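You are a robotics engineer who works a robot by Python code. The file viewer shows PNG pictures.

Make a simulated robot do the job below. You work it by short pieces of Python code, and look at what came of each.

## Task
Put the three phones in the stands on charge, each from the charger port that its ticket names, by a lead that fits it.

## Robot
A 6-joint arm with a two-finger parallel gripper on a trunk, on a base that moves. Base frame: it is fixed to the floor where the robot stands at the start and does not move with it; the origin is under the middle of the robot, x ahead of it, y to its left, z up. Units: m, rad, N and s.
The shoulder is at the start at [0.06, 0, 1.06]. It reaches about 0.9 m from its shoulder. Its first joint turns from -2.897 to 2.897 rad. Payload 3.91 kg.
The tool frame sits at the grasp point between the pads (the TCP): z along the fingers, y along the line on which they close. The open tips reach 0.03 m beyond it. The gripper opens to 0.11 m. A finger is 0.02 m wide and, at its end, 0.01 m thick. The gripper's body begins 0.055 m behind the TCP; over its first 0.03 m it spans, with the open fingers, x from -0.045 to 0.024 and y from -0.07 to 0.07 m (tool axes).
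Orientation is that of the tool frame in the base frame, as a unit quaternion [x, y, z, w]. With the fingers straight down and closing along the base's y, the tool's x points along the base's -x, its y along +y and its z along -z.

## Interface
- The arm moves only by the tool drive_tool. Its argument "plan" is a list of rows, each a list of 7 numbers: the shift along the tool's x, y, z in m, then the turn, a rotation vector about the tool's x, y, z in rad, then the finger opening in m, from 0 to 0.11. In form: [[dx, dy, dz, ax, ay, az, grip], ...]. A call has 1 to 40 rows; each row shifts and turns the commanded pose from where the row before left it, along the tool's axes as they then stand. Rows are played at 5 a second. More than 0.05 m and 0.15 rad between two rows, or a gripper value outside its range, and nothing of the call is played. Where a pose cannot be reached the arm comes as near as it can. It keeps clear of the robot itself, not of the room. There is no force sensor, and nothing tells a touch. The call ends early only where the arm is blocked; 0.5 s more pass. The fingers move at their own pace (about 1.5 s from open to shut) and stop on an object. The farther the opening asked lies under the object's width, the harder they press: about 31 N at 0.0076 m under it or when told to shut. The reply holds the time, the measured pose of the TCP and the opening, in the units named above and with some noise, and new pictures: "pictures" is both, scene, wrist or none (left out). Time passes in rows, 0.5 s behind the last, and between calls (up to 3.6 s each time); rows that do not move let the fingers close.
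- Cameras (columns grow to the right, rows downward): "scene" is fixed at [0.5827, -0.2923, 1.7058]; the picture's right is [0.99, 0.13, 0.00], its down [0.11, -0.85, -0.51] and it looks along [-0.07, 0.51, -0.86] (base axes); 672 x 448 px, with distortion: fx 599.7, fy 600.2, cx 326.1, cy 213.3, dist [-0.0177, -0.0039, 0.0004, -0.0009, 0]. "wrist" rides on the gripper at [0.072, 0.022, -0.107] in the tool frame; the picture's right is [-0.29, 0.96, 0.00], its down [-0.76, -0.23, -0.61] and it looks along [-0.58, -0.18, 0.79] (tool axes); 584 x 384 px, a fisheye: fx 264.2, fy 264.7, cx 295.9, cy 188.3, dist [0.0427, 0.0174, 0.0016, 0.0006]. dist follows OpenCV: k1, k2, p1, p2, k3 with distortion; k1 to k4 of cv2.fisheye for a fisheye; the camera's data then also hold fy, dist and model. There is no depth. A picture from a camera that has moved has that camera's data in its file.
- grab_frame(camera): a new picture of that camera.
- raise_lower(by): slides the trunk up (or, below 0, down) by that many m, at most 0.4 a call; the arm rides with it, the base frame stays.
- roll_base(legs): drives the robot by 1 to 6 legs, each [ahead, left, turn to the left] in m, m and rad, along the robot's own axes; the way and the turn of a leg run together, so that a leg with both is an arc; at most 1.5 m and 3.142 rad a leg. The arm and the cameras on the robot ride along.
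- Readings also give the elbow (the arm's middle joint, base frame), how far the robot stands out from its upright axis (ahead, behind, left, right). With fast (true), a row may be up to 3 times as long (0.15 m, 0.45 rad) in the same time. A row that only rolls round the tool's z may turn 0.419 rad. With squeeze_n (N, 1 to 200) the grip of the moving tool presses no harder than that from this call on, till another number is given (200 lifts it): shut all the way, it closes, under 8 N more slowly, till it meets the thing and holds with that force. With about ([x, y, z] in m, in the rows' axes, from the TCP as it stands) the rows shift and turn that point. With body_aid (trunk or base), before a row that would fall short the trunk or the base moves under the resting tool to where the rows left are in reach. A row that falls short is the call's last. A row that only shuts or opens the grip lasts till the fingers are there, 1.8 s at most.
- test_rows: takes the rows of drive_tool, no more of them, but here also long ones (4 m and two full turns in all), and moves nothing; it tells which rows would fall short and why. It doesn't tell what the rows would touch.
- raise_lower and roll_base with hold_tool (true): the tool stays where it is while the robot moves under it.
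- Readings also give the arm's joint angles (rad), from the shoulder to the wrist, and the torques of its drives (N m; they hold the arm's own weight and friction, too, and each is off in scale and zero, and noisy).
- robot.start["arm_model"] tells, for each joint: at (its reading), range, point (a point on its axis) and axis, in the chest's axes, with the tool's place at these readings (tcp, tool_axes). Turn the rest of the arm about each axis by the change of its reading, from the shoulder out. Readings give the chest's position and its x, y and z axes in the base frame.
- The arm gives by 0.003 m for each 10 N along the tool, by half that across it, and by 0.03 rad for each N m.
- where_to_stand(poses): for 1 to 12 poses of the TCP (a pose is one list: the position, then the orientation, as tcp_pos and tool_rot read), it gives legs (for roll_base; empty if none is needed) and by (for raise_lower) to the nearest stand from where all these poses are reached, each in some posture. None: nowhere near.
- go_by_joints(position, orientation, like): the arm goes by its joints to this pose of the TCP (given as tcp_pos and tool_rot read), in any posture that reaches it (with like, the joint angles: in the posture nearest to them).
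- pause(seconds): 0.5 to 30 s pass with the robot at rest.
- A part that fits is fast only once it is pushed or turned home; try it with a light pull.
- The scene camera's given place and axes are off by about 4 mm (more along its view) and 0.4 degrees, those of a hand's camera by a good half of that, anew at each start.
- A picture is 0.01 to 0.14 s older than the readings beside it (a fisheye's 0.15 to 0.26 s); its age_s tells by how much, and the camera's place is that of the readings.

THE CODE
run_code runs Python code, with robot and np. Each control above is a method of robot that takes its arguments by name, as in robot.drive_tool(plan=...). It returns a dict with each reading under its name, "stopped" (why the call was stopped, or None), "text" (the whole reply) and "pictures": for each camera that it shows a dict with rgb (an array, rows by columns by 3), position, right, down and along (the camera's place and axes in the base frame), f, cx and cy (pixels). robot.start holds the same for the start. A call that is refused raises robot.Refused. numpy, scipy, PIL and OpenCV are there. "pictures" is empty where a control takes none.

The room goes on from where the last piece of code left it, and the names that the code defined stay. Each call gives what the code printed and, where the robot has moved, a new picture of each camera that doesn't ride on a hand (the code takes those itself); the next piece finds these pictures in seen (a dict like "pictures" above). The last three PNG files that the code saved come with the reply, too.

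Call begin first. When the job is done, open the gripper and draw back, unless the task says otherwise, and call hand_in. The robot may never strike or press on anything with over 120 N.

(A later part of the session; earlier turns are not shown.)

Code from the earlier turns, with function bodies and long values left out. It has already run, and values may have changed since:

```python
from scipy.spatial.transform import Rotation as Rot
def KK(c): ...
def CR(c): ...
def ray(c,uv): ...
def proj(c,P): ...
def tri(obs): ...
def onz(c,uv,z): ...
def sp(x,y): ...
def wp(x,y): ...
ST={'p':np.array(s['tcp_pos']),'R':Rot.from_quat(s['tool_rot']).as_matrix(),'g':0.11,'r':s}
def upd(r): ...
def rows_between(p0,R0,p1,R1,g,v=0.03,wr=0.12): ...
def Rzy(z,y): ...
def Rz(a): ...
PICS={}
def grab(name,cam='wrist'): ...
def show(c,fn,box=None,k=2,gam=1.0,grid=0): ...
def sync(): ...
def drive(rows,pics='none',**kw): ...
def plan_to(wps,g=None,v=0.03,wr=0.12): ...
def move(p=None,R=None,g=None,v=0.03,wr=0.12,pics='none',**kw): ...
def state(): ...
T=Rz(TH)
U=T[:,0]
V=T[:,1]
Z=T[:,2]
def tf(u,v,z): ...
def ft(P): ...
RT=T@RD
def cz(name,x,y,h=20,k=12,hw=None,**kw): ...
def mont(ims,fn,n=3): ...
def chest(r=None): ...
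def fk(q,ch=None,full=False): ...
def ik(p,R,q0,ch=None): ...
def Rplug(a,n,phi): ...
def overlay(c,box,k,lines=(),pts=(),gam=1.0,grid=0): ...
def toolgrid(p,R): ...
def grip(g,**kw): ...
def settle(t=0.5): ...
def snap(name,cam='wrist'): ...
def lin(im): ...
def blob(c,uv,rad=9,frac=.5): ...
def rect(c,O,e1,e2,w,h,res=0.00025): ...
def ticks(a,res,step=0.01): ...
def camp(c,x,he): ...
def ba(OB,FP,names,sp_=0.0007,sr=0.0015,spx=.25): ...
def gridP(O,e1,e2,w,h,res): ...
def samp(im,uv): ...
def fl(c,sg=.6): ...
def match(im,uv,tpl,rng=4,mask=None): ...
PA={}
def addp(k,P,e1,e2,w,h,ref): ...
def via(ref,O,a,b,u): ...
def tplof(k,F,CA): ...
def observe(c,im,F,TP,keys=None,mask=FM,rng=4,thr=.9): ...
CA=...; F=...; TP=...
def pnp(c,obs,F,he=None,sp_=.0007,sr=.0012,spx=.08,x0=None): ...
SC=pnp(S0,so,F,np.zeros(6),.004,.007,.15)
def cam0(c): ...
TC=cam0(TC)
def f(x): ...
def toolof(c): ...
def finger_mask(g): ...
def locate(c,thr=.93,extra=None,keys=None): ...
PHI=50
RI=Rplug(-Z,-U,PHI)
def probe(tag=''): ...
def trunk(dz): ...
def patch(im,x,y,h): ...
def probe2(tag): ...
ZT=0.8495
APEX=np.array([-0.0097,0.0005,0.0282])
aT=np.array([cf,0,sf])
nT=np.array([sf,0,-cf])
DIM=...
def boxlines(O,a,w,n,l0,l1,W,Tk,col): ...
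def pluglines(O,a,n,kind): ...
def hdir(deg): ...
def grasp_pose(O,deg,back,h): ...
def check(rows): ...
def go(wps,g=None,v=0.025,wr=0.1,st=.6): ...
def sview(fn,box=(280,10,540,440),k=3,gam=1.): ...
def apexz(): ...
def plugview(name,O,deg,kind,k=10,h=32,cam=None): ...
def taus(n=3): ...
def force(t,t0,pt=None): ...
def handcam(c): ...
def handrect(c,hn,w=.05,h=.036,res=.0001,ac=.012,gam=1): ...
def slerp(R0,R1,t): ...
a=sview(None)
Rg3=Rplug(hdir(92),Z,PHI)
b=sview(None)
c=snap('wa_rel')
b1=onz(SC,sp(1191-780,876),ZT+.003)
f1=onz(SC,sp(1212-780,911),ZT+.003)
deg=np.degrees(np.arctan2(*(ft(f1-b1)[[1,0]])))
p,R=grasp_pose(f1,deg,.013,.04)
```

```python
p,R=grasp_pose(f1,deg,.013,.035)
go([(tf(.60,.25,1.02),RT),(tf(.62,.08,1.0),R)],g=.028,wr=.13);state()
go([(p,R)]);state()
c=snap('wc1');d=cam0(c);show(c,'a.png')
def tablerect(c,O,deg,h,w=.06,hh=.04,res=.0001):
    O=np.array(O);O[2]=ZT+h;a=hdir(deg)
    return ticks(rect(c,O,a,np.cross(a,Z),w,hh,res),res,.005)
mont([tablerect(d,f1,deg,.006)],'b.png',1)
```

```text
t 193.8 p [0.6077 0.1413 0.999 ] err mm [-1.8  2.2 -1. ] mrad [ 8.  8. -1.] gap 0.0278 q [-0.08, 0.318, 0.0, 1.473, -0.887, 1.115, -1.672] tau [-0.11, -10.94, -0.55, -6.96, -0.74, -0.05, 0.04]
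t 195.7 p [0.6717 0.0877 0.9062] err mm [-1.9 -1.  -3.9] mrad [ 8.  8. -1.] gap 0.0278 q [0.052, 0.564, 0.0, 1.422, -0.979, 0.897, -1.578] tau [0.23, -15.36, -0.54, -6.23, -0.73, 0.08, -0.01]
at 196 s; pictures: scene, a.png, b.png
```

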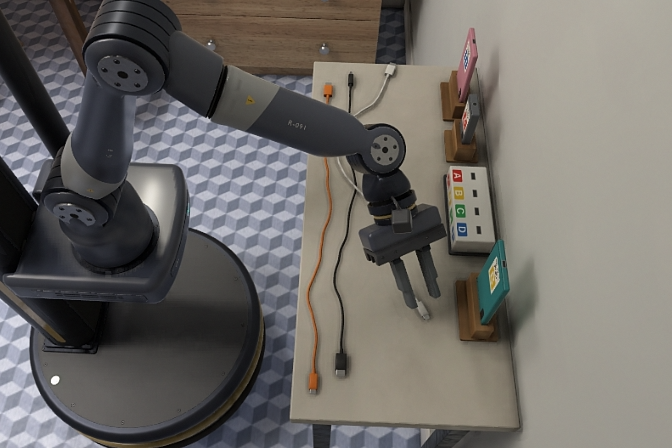

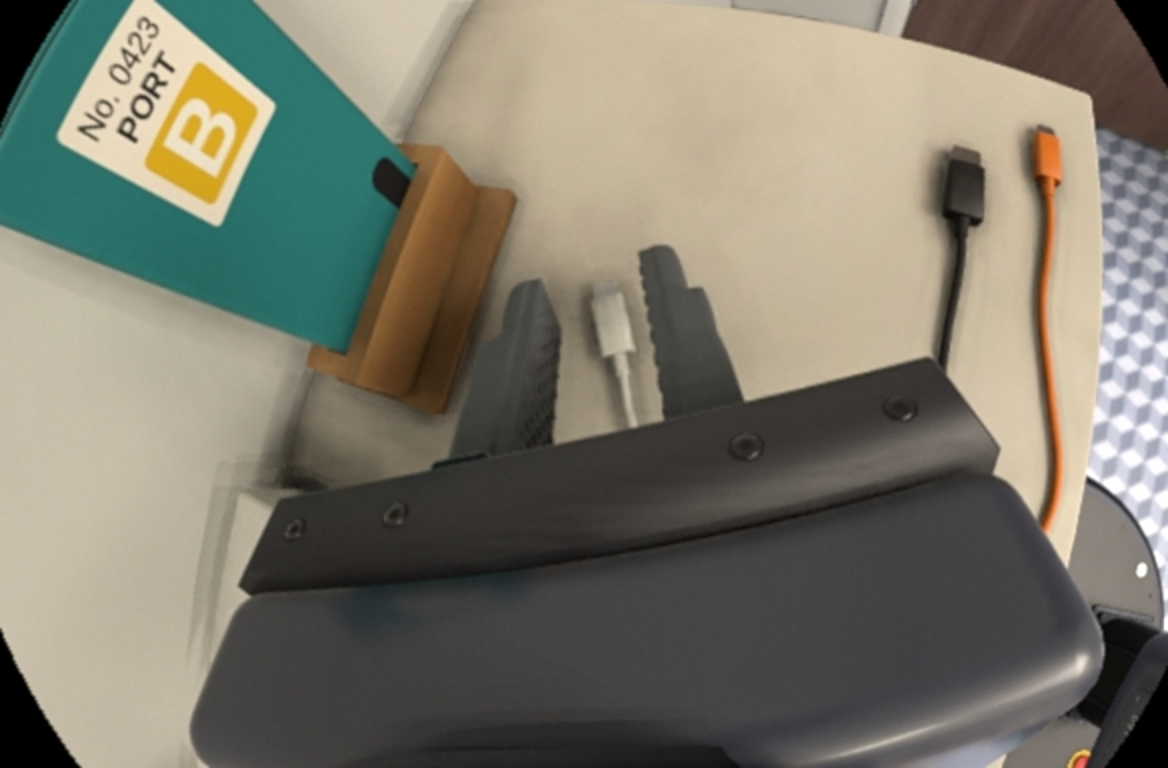

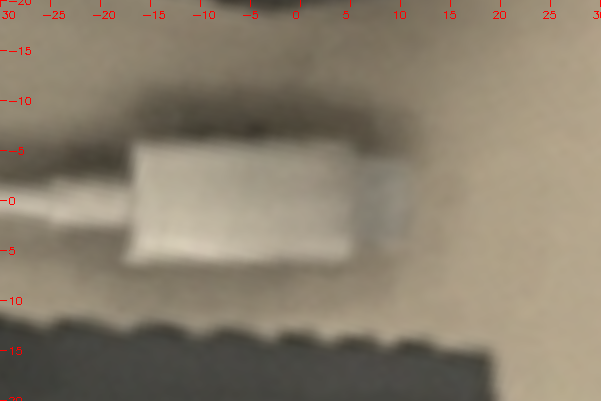

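```python
def meas_tool(c=None):
    c=c or snap('tmp');p,R=toolof(cam0(c));p2,R2=fk(ST['r']['joint angles'])
    return (p+ST['p']+p2)/3,Rot.from_matrix([R,ST['R'],R2]).mean().as_matrix()
def touch_grasp(O,deg,back,name,kind,fmin=1.0):
    p,R=grasp_pose(O,deg,back,.010);go([(p,R)],v=.01)
    pm,Rm=meas_tool();e=(pm+Rm@APEX)-(p+R@APEX);print('err',1000*ft(e))
    p,R=grasp_pose(O,deg,back,.006);p=p-e;go([(p,R)],v=.01)
    t0=taus(3);snap(name+'_6')
    for i in range(9):
        go([(ST['cp']-Z*(.0025 if i==0 else .0007),None)],st=.5)
        f=force(taus(2),t0,APEX);print(apexz(),np.round(f,1))
        if f[2]>fmin: break
    snap(name+'_t')
    return t0
a=hdir(deg);Oc=f1+.0053*a
t0=touch_grasp(Oc,deg,.014,'wc','C')
mont([plugview('wc_6',Oc,deg,'C',8,40),plugview('wc_t',Oc,deg,'C',8,40)],'a.png',2)
```

```text
err [-2.6439  0.6076 -2.4765]
[855.5 853.4 853.1 852.4] [0.1 0.1 0. ]
[854.8 853.1 852.1 851.7] [ 0.2 -0.2 -0.3]
[854.1 850.8 851.1 851.6] [ 0.1  0.1 -0.1]
[853.4 852.1 851.1 851. ] [0.7 1.1 1.3]
at 208 s; pictures: scene, a.png
```

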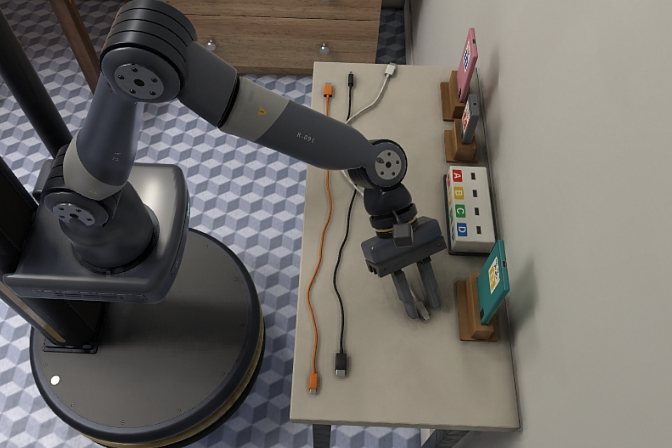

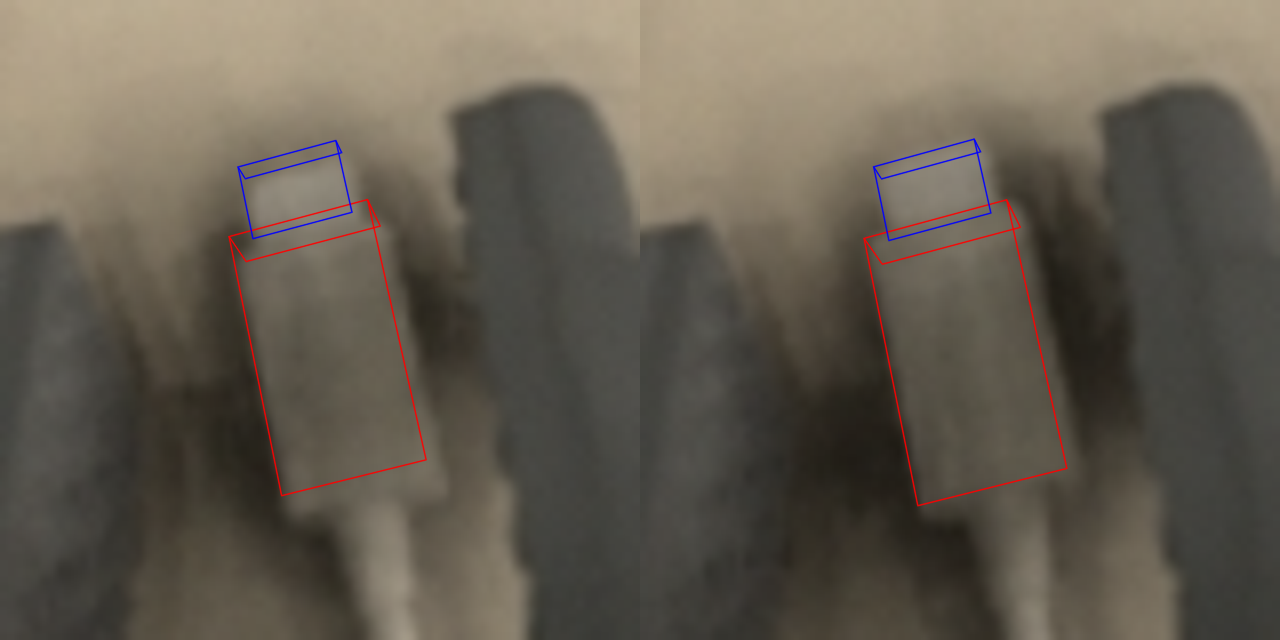

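```python
grip(0.0);settle(.5);print(apexz(),force(taus(2),t0,APEX),ST['r']['finger_gap'])
c1=snap('wc_g');s1=snap('wc_gs','scene')
go([(ST['cp']+.03*Z,None)],v=.006);state();c2=snap('wc_l');s2=snap('wc_ls','scene')
mont([handrect(PICS['wc_t'],.0045,gam=.7),handrect(c1,.0045,gam=.7),handrect(c2,.0045,gam=.7)],'a.png',3)
mont([show(s1,None,(400,280,450,330),10),show(s2,None,(400,280,450,330),10)],'b.png',2)
```

```text
[853.4 852.1 851.1 852. ] [0.446  0.6894 2.1398] 0.0109
t 212.1 p [0.6783 0.0853 0.9057] err mm [-0.4  0.6 -3.2] mrad [8. 6. 2.] gap 0.0109 q [0.059, 0.579, 0.0, 1.4, -0.976, 0.894, -1.588] tau [0.01, -15.24, -0.18, -6.54, -0.73, 0.01, -0.03]
at 212 s; pictures: scene, a.png, b.png
```

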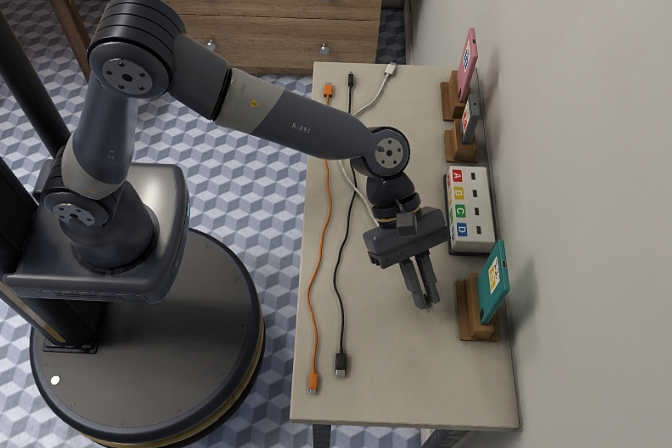

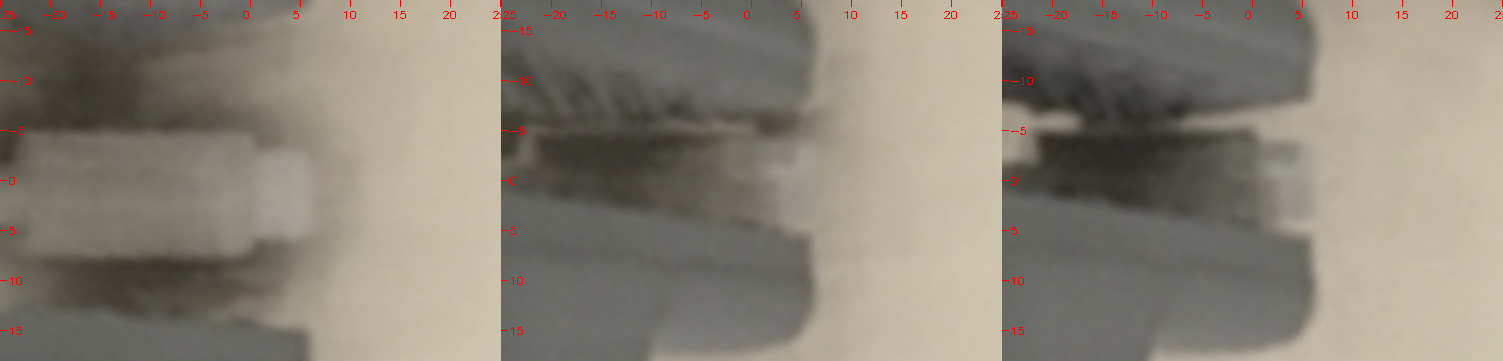

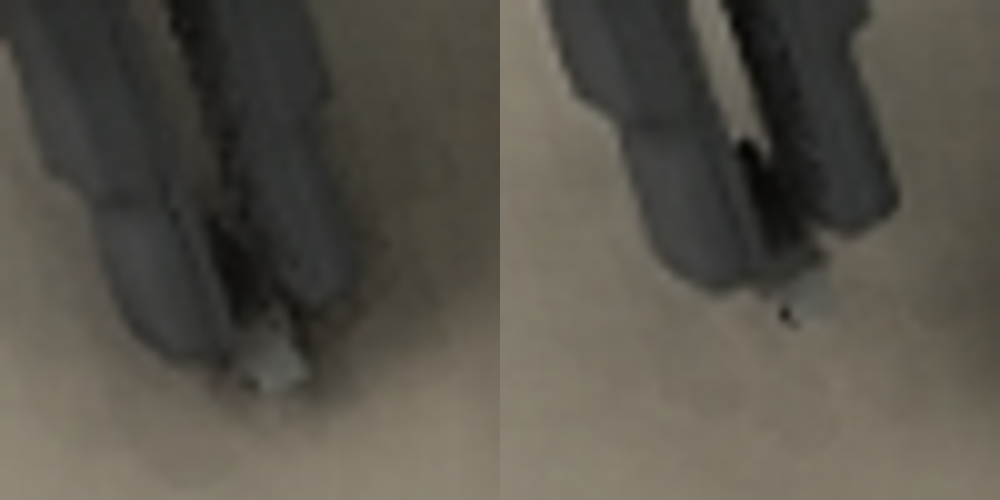

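```python
Rg=ST['cR'].copy()
go([(tf(.66,.02,.98),None),(tf(.66,.0,1.04),slerp(Rg,RI,.5))]);state();a=sview(None)
go([(tf(.68,.0,1.075),RI)]);state();b=sview(None);mont([a,b],'a.png',2)
c3=snap('wc_c');show(c3,'b.png')
mont([handrect(c2,.0045),handrect(c3,.0045)],'c.png',2)
```

```text
t 216.2 p [0.6567 0.0615 1.0369] err mm [-0.3 -1.8 -3.1] mrad [7. 8. 0.] gap 0.0109 q [0.271, 0.452, 0.0, 1.025, -0.206, 1.251, -1.26] tau [0.24, -13.98, -0.51, -7.25, -0.28, -0.46, -0.03]
t 219.7 p [0.6758 0.0637 1.0743] err mm [-1.1 -1.5 -0.7] mrad [6. 2. 4.] gap 0.0109 q [0.431, 0.393, 0.0, 1.079, 0.323, 1.045, -0.506] tau [-0.15, -13.07, -0.58, -7.71, 0.31, -0.63, 0.04]
at 220 s; pictures: scene, a.png, b.png, c.png
```

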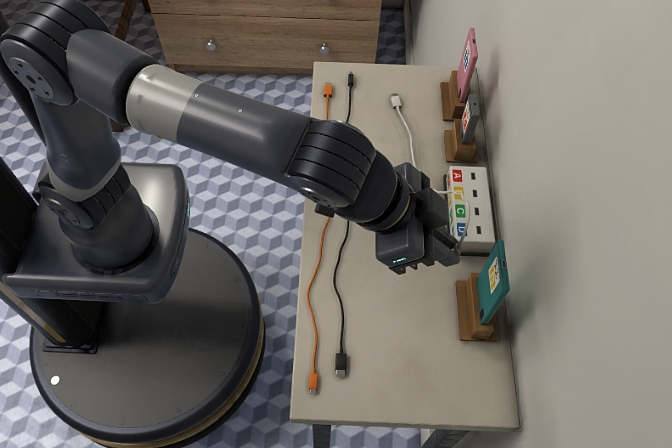

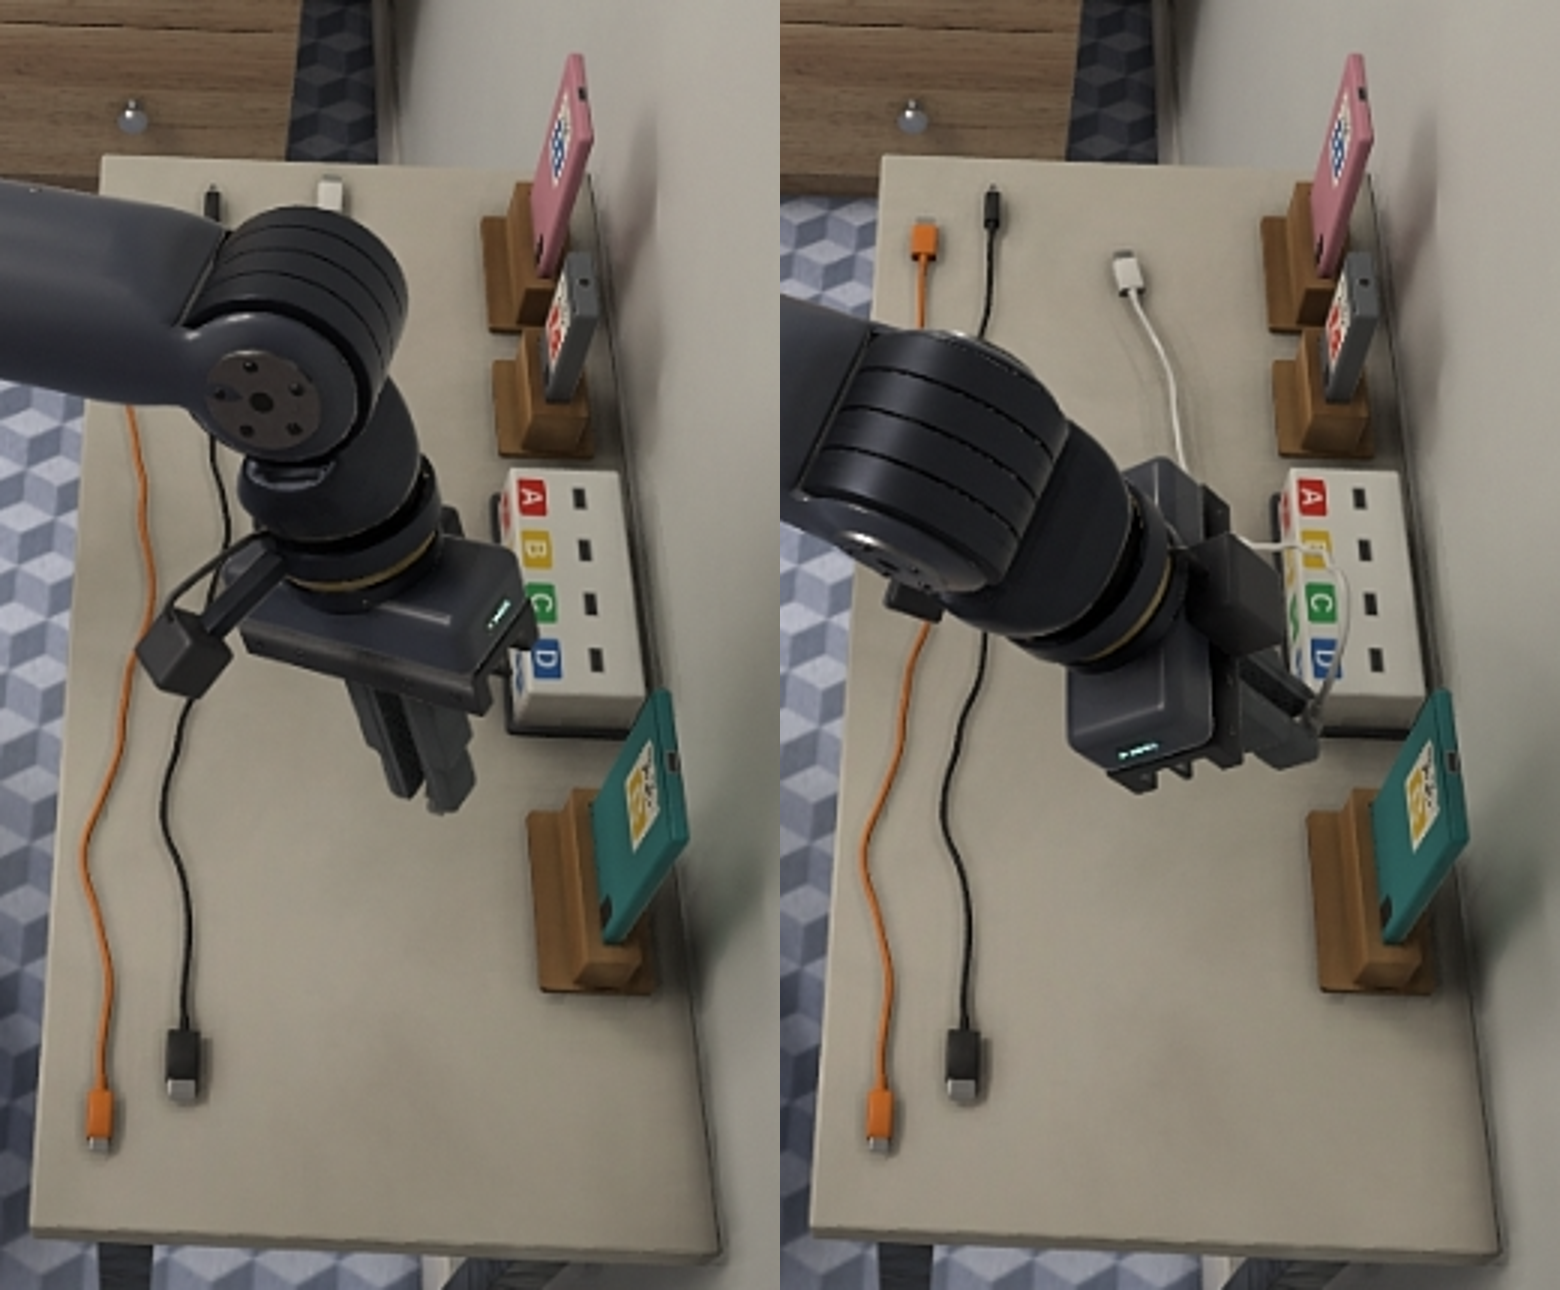

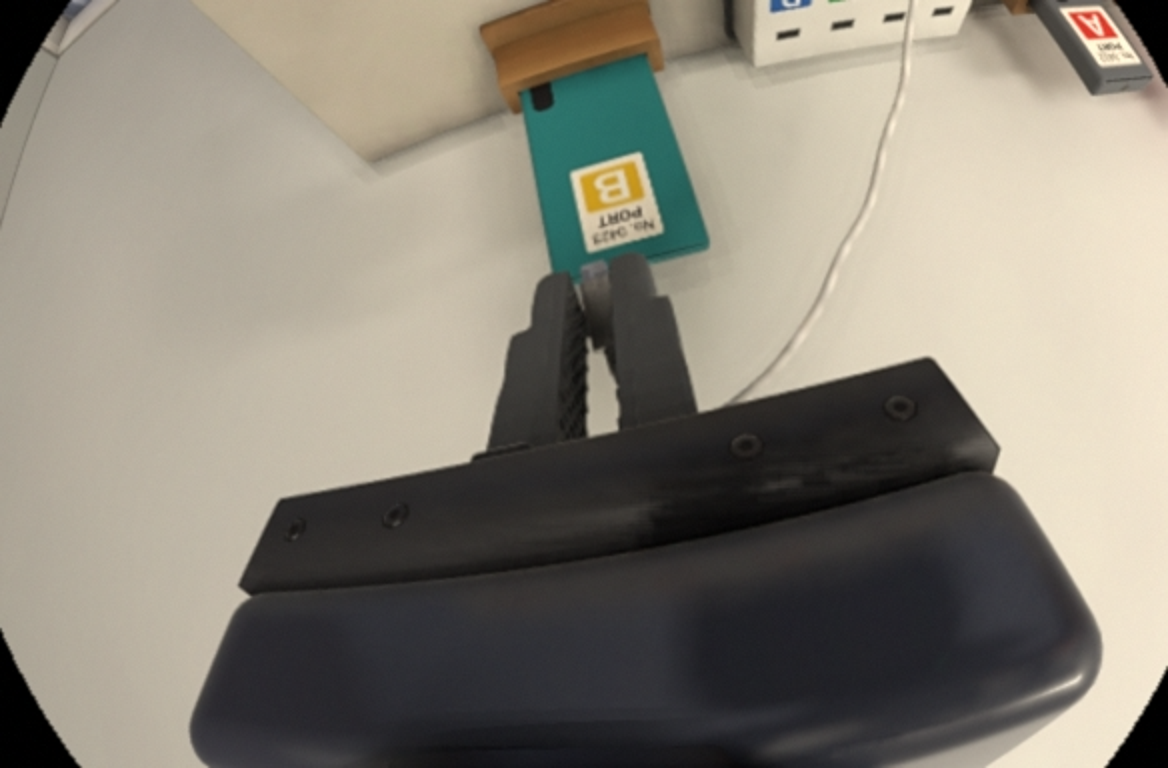

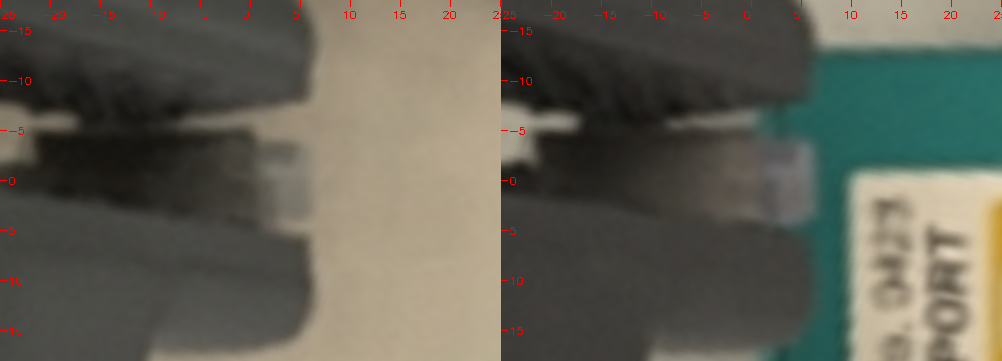

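```python
def addplane(k,P,w,h,ref):
    PA[k]=dict(P=P,e1=V,e2=Z,w=w,h=h,ref=ref,uv=proj(CA[ref],P));F[k]=P;TP[k]=tplof(k,F,CA)
for ph,ref in [('teal','k9'),('grey','k12'),('pink','k14')]:
    for sg,nm in((-1,'l'),(1,'r')):
        addplane(ph+'L'+nm,F[ph+'L']+sg*.011*V-.003*Z,.02,.024,ref);addplane(ph+'T'+nm,F[ph+'T']+sg*.011*V,.02,.024,ref)
def tipT(a,n,y): 
    P=APEX+a*aT+n*nT;P[1]=y;return P
TIP=tipT(.0185,.0017,.0003);KIND='C';PORT='teal'
def portlines(k,kind):
    P=F[k]
    if kind=='R':
        t=np.linspace(0,2*np.pi,25);return [(P+.0024*(np.cos(t)[:,None]*U+np.sin(t)[:,None]*V),(0,255,0))]
    W,Tk={'A':(.0136,.006),'C':(.0097,.004)}[kind]
    return [(np.array([P+i*W/2*V+j*Tk/2*U for i,j in[(-1,-1),(1,-1),(1,1),(-1,1),(-1,-1)]]),(0,255,0))]
def look(tag='',t0=None,name='tmp',k=16,h=16,lines=True):
    c=snap(name);d=locate(c);tip=d['vp']+d['vR']@TIP;e=ft(tip-F[PORT])
    ec=ft(ST['cp']+ST['cR']@TIP-F[PORT])
    f=force(taus(2),t0,TIP) if t0 is not None else ''
    print(tag,'cmd',np.round(1000*ec,2),'tip',np.round(1000*e,2),'n',d['n'],'res %.2f'%d['res'],'tilt',np.round(1000*ft(Rot.from_matrix(d['vR']@RI.T).as_rotvec()),0),'F',np.round(f,1) if t0 is not None else '')
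    dm=DIM[KIND];uv=np.round(proj(TC,TIP))
    L=portlines(PORT,KIND)+pluglines(tip-dm['l']*(d['vR']@aT),d['vR']@aT,d['vR']@nT,KIND)[2:]
    d['e']=e;d['ec']=ec;d['f']=f
    box=(uv[0]-h,uv[1]-h,uv[0]+h,uv[1]+h)
    d['im']=overlay(d,box,k,L,gam=.8);d['raw']=show(d,None,box,k,.8)
    return d
def tipto(e,R=None,v=.01,st=.6):
    R=ST['cR'] if R is None else R
    return go([(F[PORT]+T@np.array(e)-R@TIP,R)],v=v,st=st)
tipto([-.02,0,.03]);tipto([0,0,.012]);d1=look('h12')
off=d1['e']-d1['ec'];tipto(np.array([0,0,.005])-off);d2=look('h5');print(d2['ob'],np.sqrt(np.diag(d2['cov']))*1000)
mont([d1['im'],d2['im'],d1['raw'],d2['raw']],'a.png',2);show(d2,'b.png')
```

```text
h12 cmd [ 0.  0. 12.] tip [-1.84 -1.09  7.97] n 7 res 0.05 tilt [6. 3. 1.] F 
Traceback (most recent call last):
  File "code35", line 25, in look
    d['im']=overlay(d,box,k,L,gam=.8);d['raw']=show(d,None,box,k,.8)
            ~~~~~~~^^^^^^^^^^^^^^^^^^
  File "code12", line 7, in overlay
    q=px(L);cv2.polylines(a,[np.round(q*16).astype(np.int32)],False,col,1,cv2.LINE_AA,4)
  File "code12", line 5, in px
    q=proj(c,np.array(P).reshape(-1,3));return (q-[x0,y0]+.5)*k-.5
  File "code2", line 21, in proj
    uv=np.c_[c['f']*td*Q[:,0]/r+c['cx'],c['fy']*td*Q[:,1]/r+c['cy']]
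             ~~~~~~^~~
numpy._core._exceptions._UFuncNoLoopError: ufunc 'multiply' did not contain a loop with signature matching types (dtype('<U1'), dtype('float64')) -> None
at 223 s; pictures: scene
```

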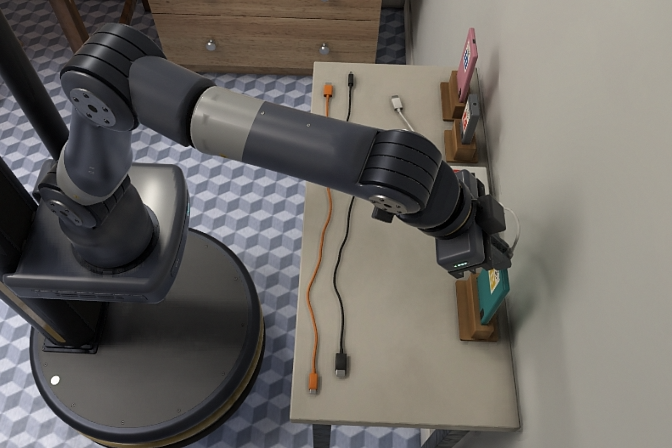

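```python
def look(tag='',t0=None,name='tmp',k=16,h=16,lines=True):
    c=snap(name);d=locate(c);tip=d['vp']+d['vR']@TIP;e=ft(tip-F[PORT])
    ec=ft(ST['cp']+ST['cR']@TIP-F[PORT])
    f=force(taus(2),t0,TIP) if t0 is not None else None
    print(tag,'cmd',np.round(1000*ec,2),'tip',np.round(1000*e,2),'n',d['n'],'res %.2f'%d['res'],'tilt',np.round(1000*ft(Rot.from_matrix(d['vR']@RI.T).as_rotvec()),0),'F',np.round(f,1) if t0 is not None else '')
    dm=DIM[KIND];uv=np.round(proj(TC,TIP))
    L=portlines(PORT,KIND)+pluglines(tip-dm['l']*(d['vR']@aT),d['vR']@aT,d['vR']@nT,KIND)[2:]
    d['e']=e;d['ec']=ec;d['F']=f
    box=(uv[0]-h,uv[1]-h,uv[0]+h,uv[1]+h)
    d['im']=overlay(d,box,k,L,gam=.8);d['raw']=show(d,None,box,k,.8)
    return d
d1=look('h12')
off=d1['e']-d1['ec'];tipto(np.array([0,0,.004])-off);d2=look('h4');print(d2['ob'],np.sqrt(np.diag(d2['cov']))*1000)
mont([d1['im'],d2['im'],d1['raw'],d2['raw']],'a.png',2);show(d2,'b.png')
```

```text
h12 cmd [ 0.  0. 12.] tip [-1.84 -1.09  7.96] n 7 res 0.05 tilt [6. 3. 1.] F 
h4 cmd [1.84 1.09 8.04] tip [ 0.95 -0.04  4.38] n 7 res 0.05 tilt [6. 3. 3.] F 
['tealL', 'tealT', 'tealC', 'tealLl', 'tealTl', 'tealLr', 'tealTr'] [0.2957 0.1899 0.1526 0.7454 1.086  1.1299]
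at 224 s; pictures: scene, a.png, b.png
```

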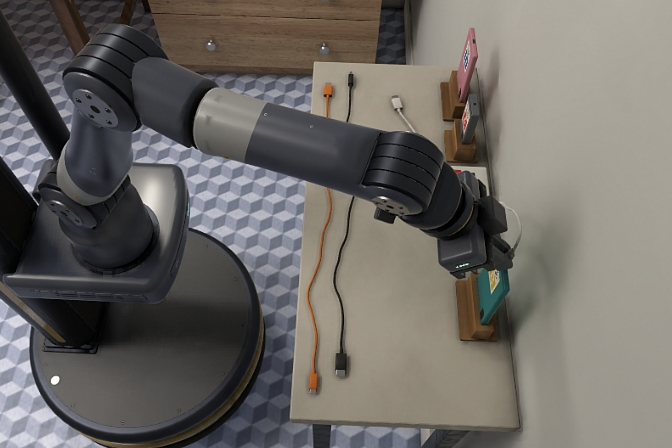

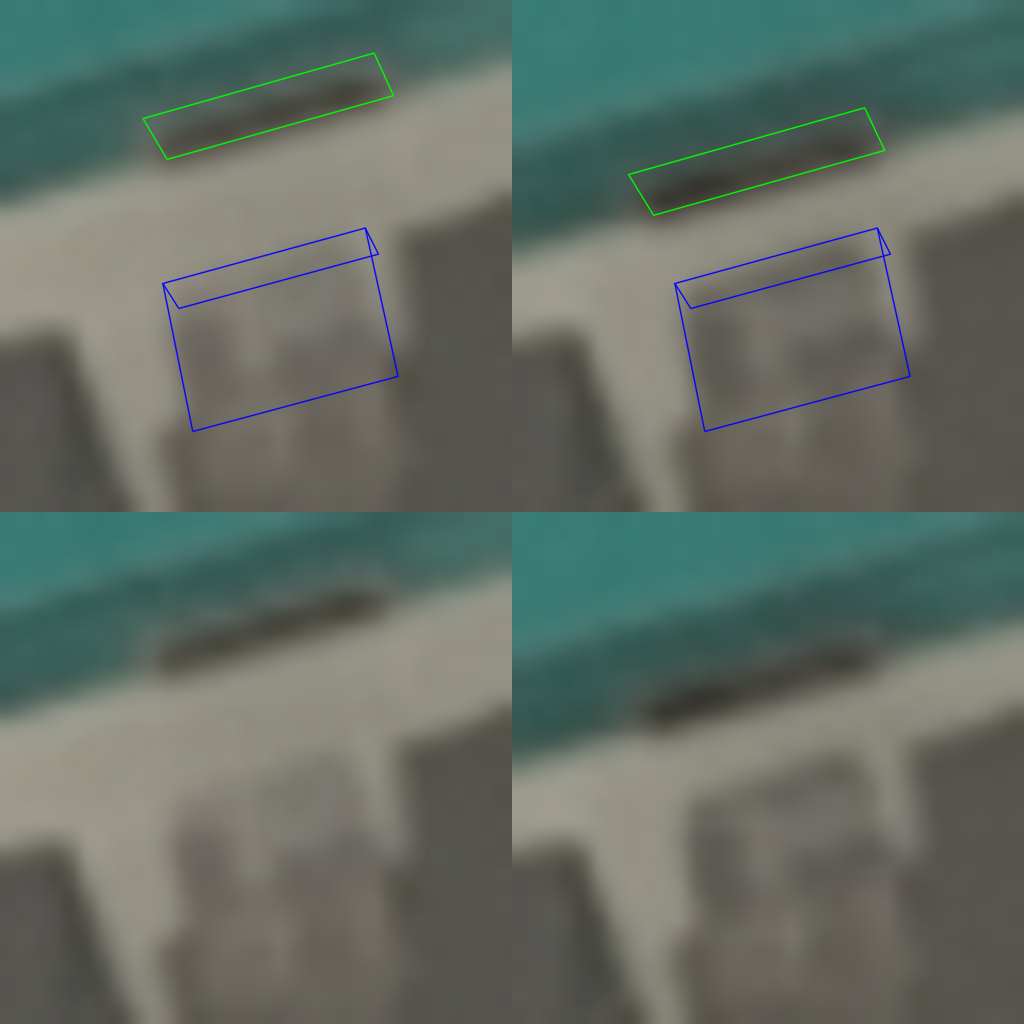

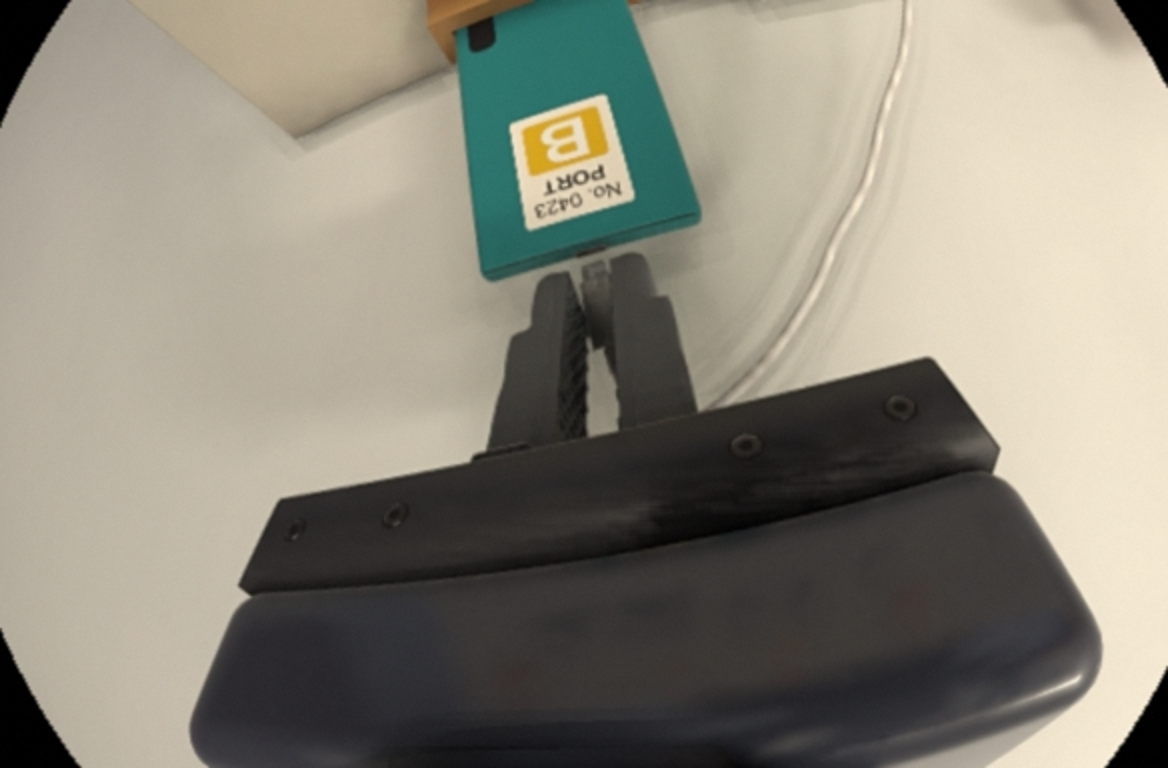

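```python
F['teal']=tf(.7719,.0070,1.0131)
OFFS=[d1['e']-d1['ec'],d2['e']-d2['ec']]
def creep(hs,t0,aim=(0,0),fmax=1.5,learn=True):
    ims=[]
    for h in hs:
        off=np.mean(OFFS[-5:],0);tipto(np.array([aim[0],aim[1],h])-off,v=.003);d=look('h%.1f'%(h*1000),t0);ims.append(d)
        if learn and np.linalg.norm(d['F'])<.7 and d['e'][2]>0: OFFS.append(d['e']-d['ec'])
        if np.linalg.norm(d['F'])>fmax: break
    return ims
t0=taus(4)
ds=creep([.003,.002,.001,0,-.001,-.002,-.003],t0)
mont([d['im'] for d in ds[-3:]]+[d['raw'] for d in ds[-3:]],'a.png',3)
```

```text
h3.0 cmd [1.36 1.11 6.85] tip [ 0.01 -0.02  3.41] n 7 res 0.04 tilt [6. 4. 3.] F [-0.2  0.   0.3]
h2.0 cmd [1.36 1.12 5.71] tip [-0.11  0.01  2.62] n 7 res 0.03 tilt [6. 4. 1.] F [-0.2 -0.2  0.1]
h1.0 cmd [1.38 1.12 4.55] tip [-0.26  0.52  1.53] n 7 res 0.03 tilt [6. 4. 3.] F [-0.2  0.1  0.4]
h0.0 cmd [1.44 1.01 3.45] tip [-0.1  -0.05  0.35] n 7 res 0.09 tilt [6. 4. 3.] F [0.1 0.8 1.6]
at 235 s; pictures: scene, a.png
```

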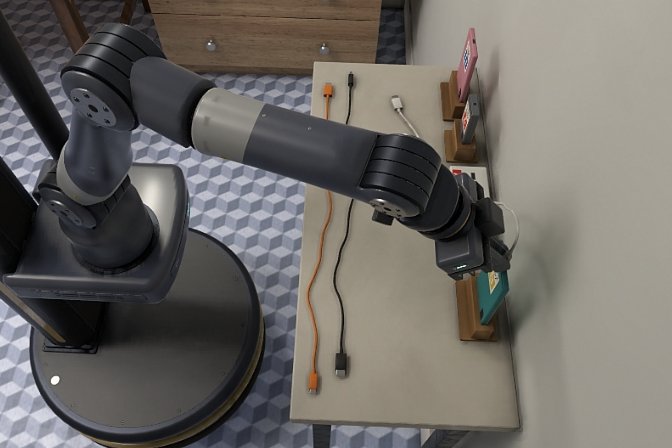

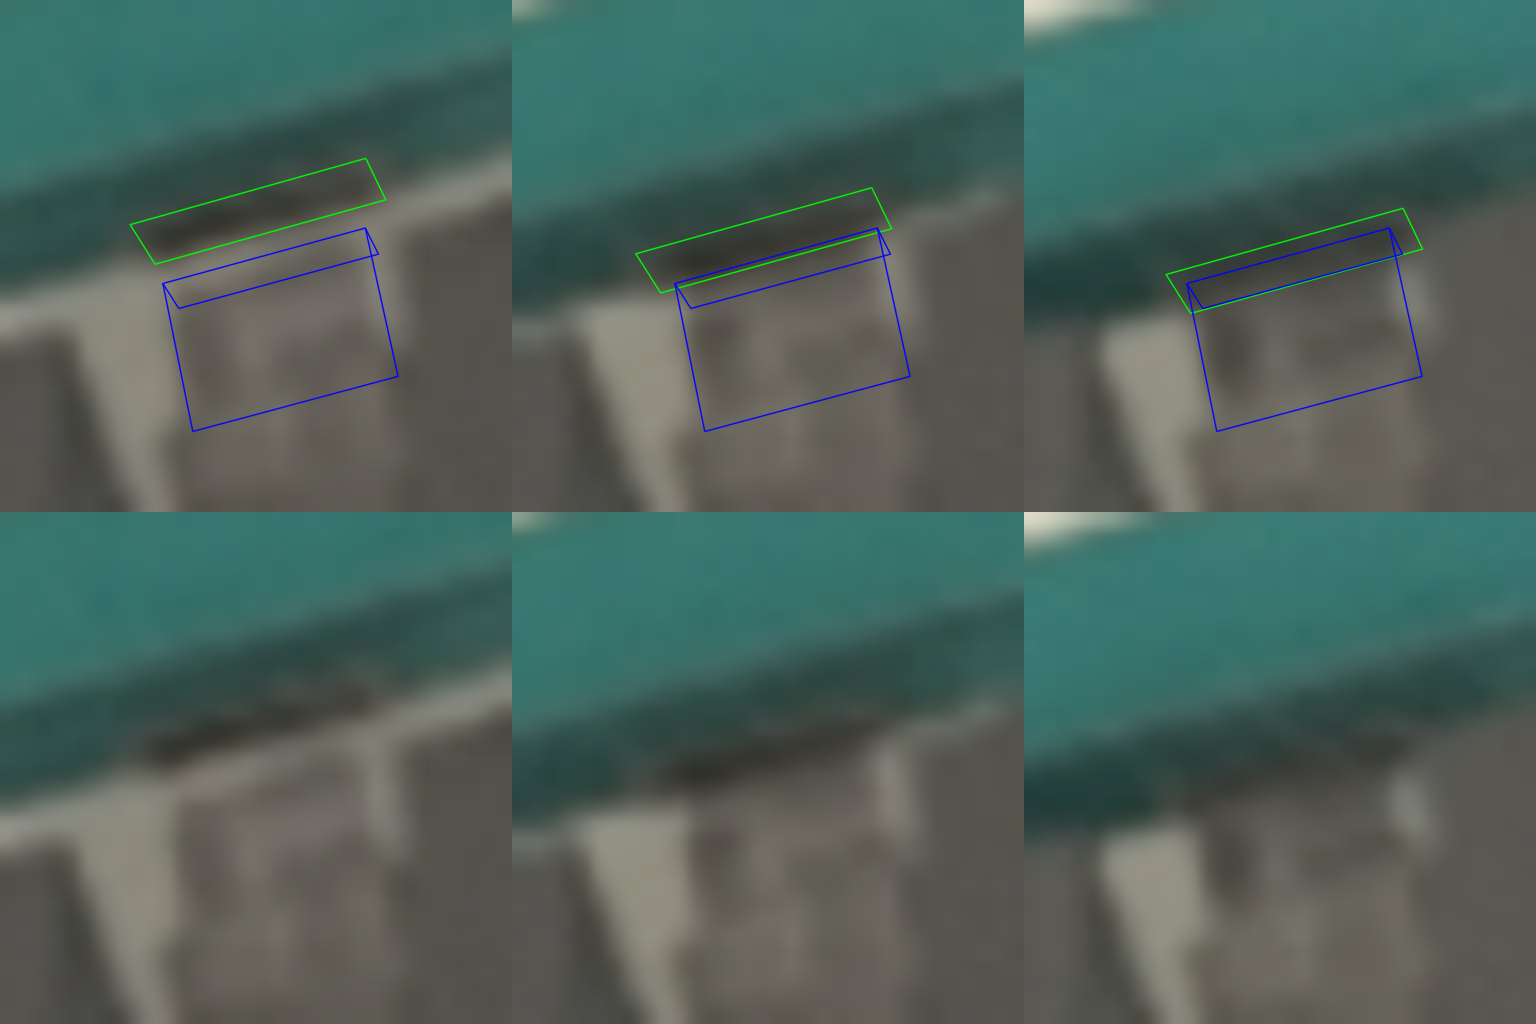

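```python
ds=creep([-.001,-.002],t0,fmax=4,learn=False)
mont([d['im'] for d in ds]+[d['raw'] for d in ds],'a.png',len(ds))
```

```text
h-1.0 cmd [1.44 1.01 2.45] tip [ 0.15 -0.13  0.06] n 7 res 0.05 tilt [6. 2. 1.] F [-0.  -0.1  2. ]
h-2.0 cmd [1.44 1.01 1.45] tip [ 0.42 -0.47 -0.92] n 7 res 0.05 tilt [6. 1. 3.] F [0.  0.1 2.4]
at 239 s; pictures: scene, a.png
```

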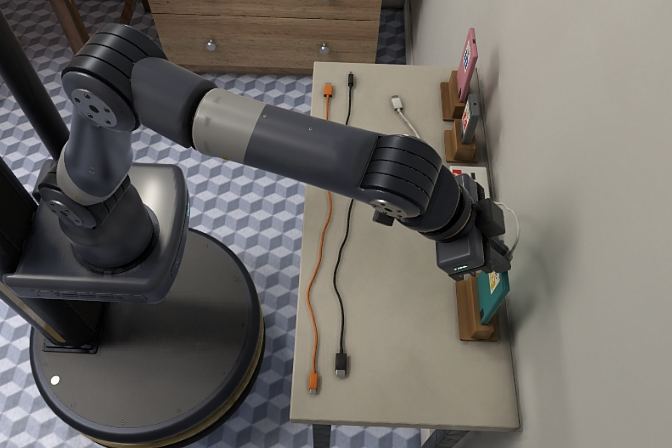

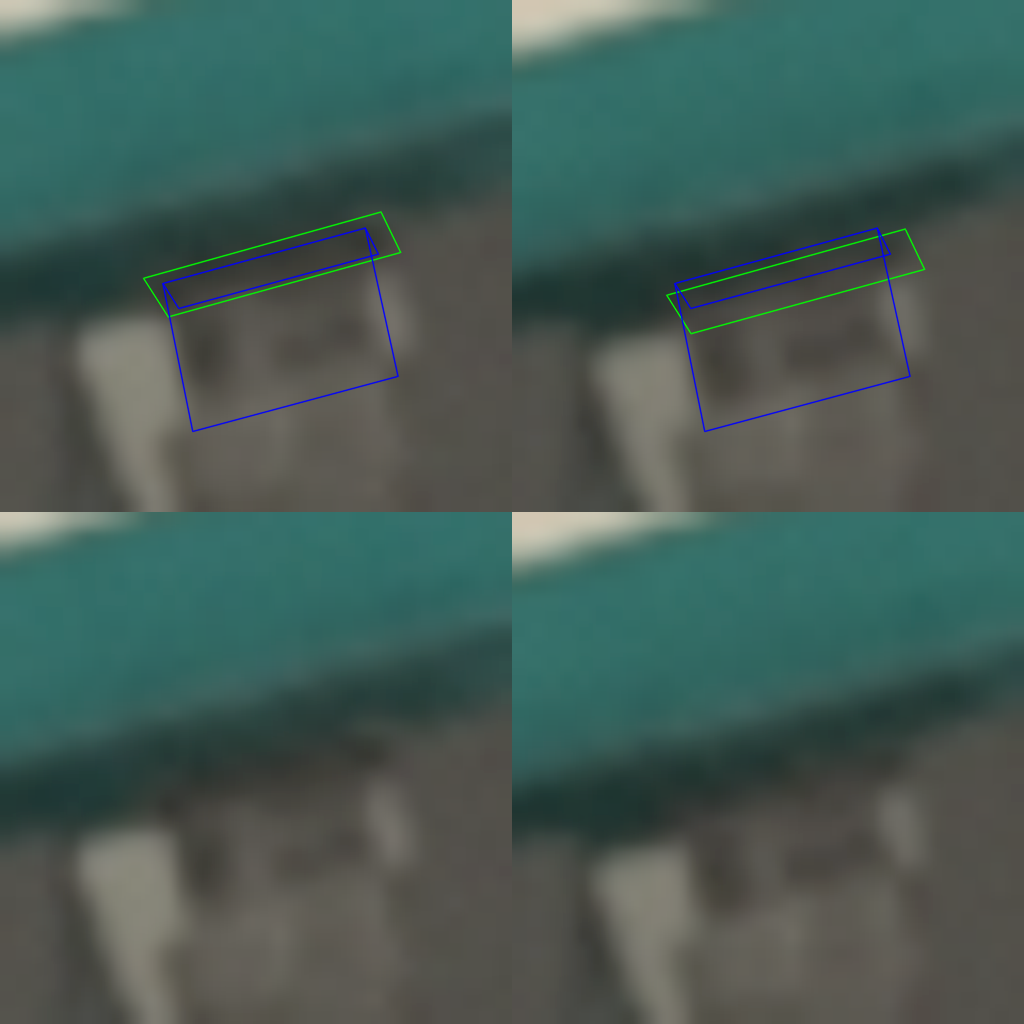

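```python
ds=creep([-.003,-.004,-.005,-.006],t0,fmax=6,learn=False)
mont([d['im'] for d in ds]+[d['raw'] for d in ds],'a.png',len(ds))
mont([handrect(c3,.0045,gam=.7),handrect(ds[-1],.0045,gam=.7)],'b.png',2)
```

```text
h-3.0 cmd [1.44 1.01 0.45] tip [ 1.01 -0.54 -1.38] n 7 res 0.04 tilt [6. 0. 2.] F [ 0.1 -0.   3.6]
h-4.0 cmd [ 1.44  1.01 -0.55] tip [ 0.46 -0.47 -1.45] n 7 res 0.04 tilt [ 5. -2.  1.] F [-0.2  0.1  4.8]
h-5.0 cmd [ 1.44  1.01 -1.55] tip [ 0.45 -0.47 -1.45] n 7 res 0.04 tilt [ 5. -2.  1.] F [-0.2 -0.   4.9]
h-6.0 cmd [ 1.44  1.01 -2.55] tip [ 0.09 -0.39 -1.56] n 7 res 0.06 tilt [ 3. -6.  0.] F [ 0.5 -1.2  5.9]
at 247 s; pictures: scene, b.png
```

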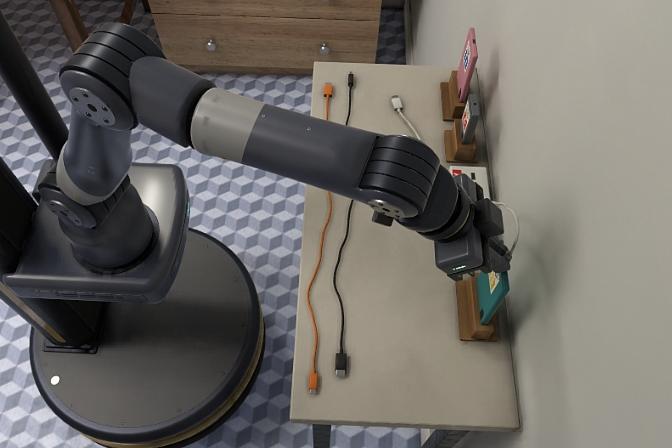

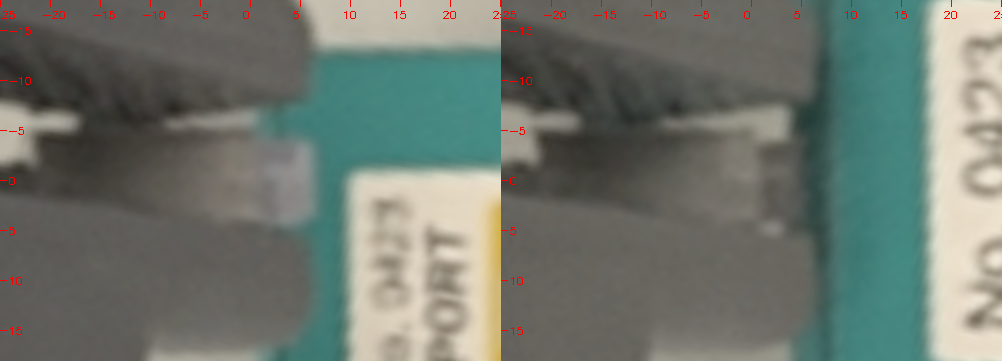

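```python
ds=creep([-.0075,-.009,-.0105,-.012],t0,fmax=11,learn=False)
mont([ds[0]['im'],ds[-1]['im'],ds[0]['raw'],ds[-1]['raw']],'a.png',2)
mont([handrect(c3,.0045,gam=.7),handrect(ds[-1],.0045,gam=.7)],'b.png',2)
```

```text
h-7.5 cmd [ 1.44  1.01 -4.05] tip [ 0.1  -0.19 -2.43] n 7 res 0.05 tilt [ 3. -7. -0.] F [ 0.3 -1.2  7.4]
h-9.0 cmd [ 1.44  1.01 -5.55] tip [ 0.34 -0.2  -3.07] n 7 res 0.04 tilt [  4. -10.   0.] F [0.2 0.1 8.8]
h-10.5 cmd [ 1.44  1.01 -7.05] tip [ 0.   -0.15 -3.1 ] n 7 res 0.05 tilt [  4. -11.   0.] F [0.8 0.1 9.2]
h-12.0 cmd [ 1.44  1.01 -8.55] tip [ 0.2 -0.1 -6.1] n 7 res 0.05 tilt [ 4. -6.  3.] F [ 0.4 -0.2  7.9]
at 256 s; pictures: scene, a.png, b.png
```

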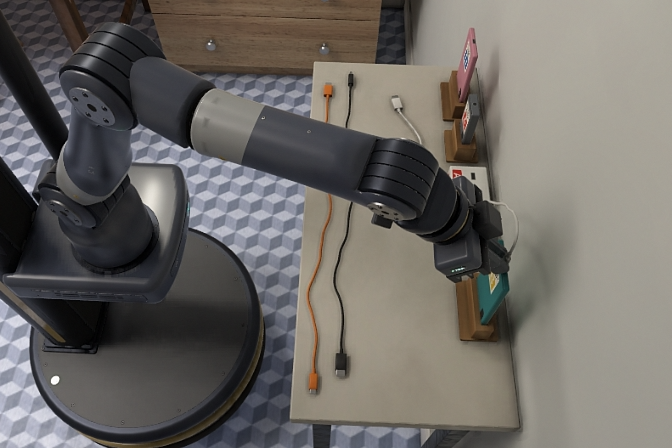

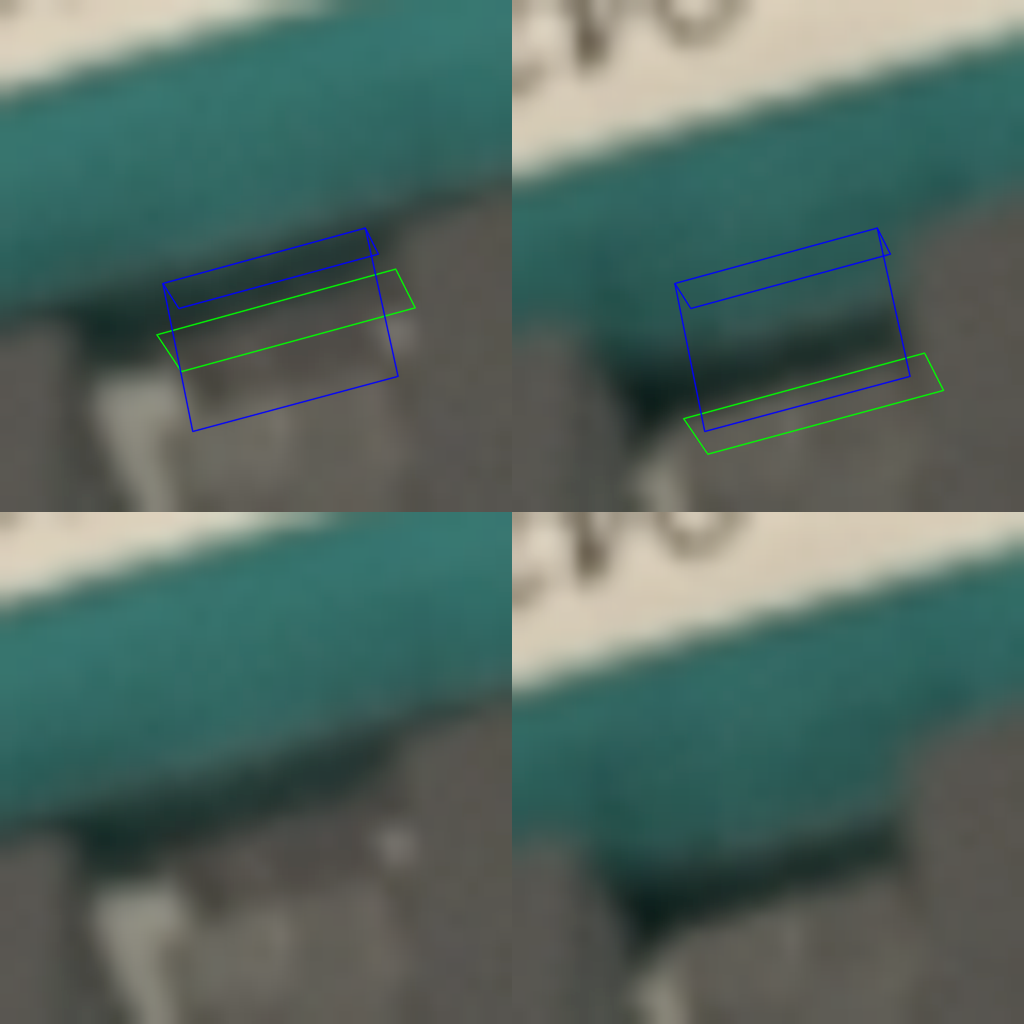

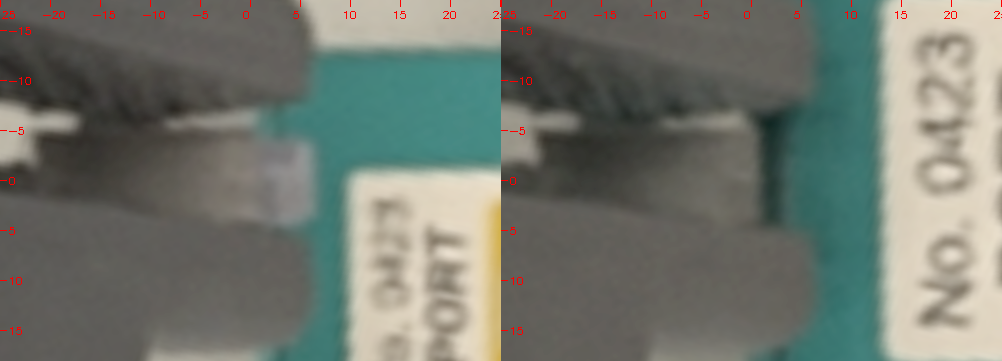

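```python
ds=creep([-.0135,-.015,-.0165],t0,fmax=12.5,learn=False)
zs=ds[-1]['e'][2]
ds2=creep([zs-.003,zs,zs+.001,zs+.002],t0,fmax=20,learn=False)
mont([handrect(ds[-1],.0045,gam=.7),handrect(ds2[-1],.0045,gam=.7)],'b.png',2)
```

```text
h-13.5 cmd [  1.44   1.01 -10.05] tip [ 0.07 -0.13 -6.6 ] n 7 res 0.05 tilt [  5. -10.  -1.] F [ 0.6 -0.1 10.1]
h-15.0 cmd [  1.44   1.01 -11.55] tip [ 0.5  -0.16 -6.86] n 7 res 0.05 tilt [  4. -14.   1.] F [ 0.  -0.1 12.8]
h-9.9 cmd [ 1.44  1.01 -6.41] tip [ 0.69 -0.2  -7.  ] n 7 res 0.05 tilt [ 6. -2.  1.] F [-0.1  0.3  3.6]
h-6.9 cmd [ 1.44  1.01 -3.41] tip [ 1.14 -0.22 -7.25] n 7 res 0.06 tilt [8. 6. 1.] F [ 0.  -0.  -1.6]
h-5.9 cmd [ 1.44  1.01 -2.41] tip [ 0.54 -0.17 -6.91] n 7 res 0.04 tilt [8. 5. 2.] F [-0.   0.1 -1.7]
h-4.9 cmd [ 1.44  1.01 -1.41] tip [ 0.71 -0.19 -7.01] n 7 res 0.08 tilt [8. 5. 0.] F [-0.1  0.  -1.7]
at 269 s; pictures: scene, b.png
```

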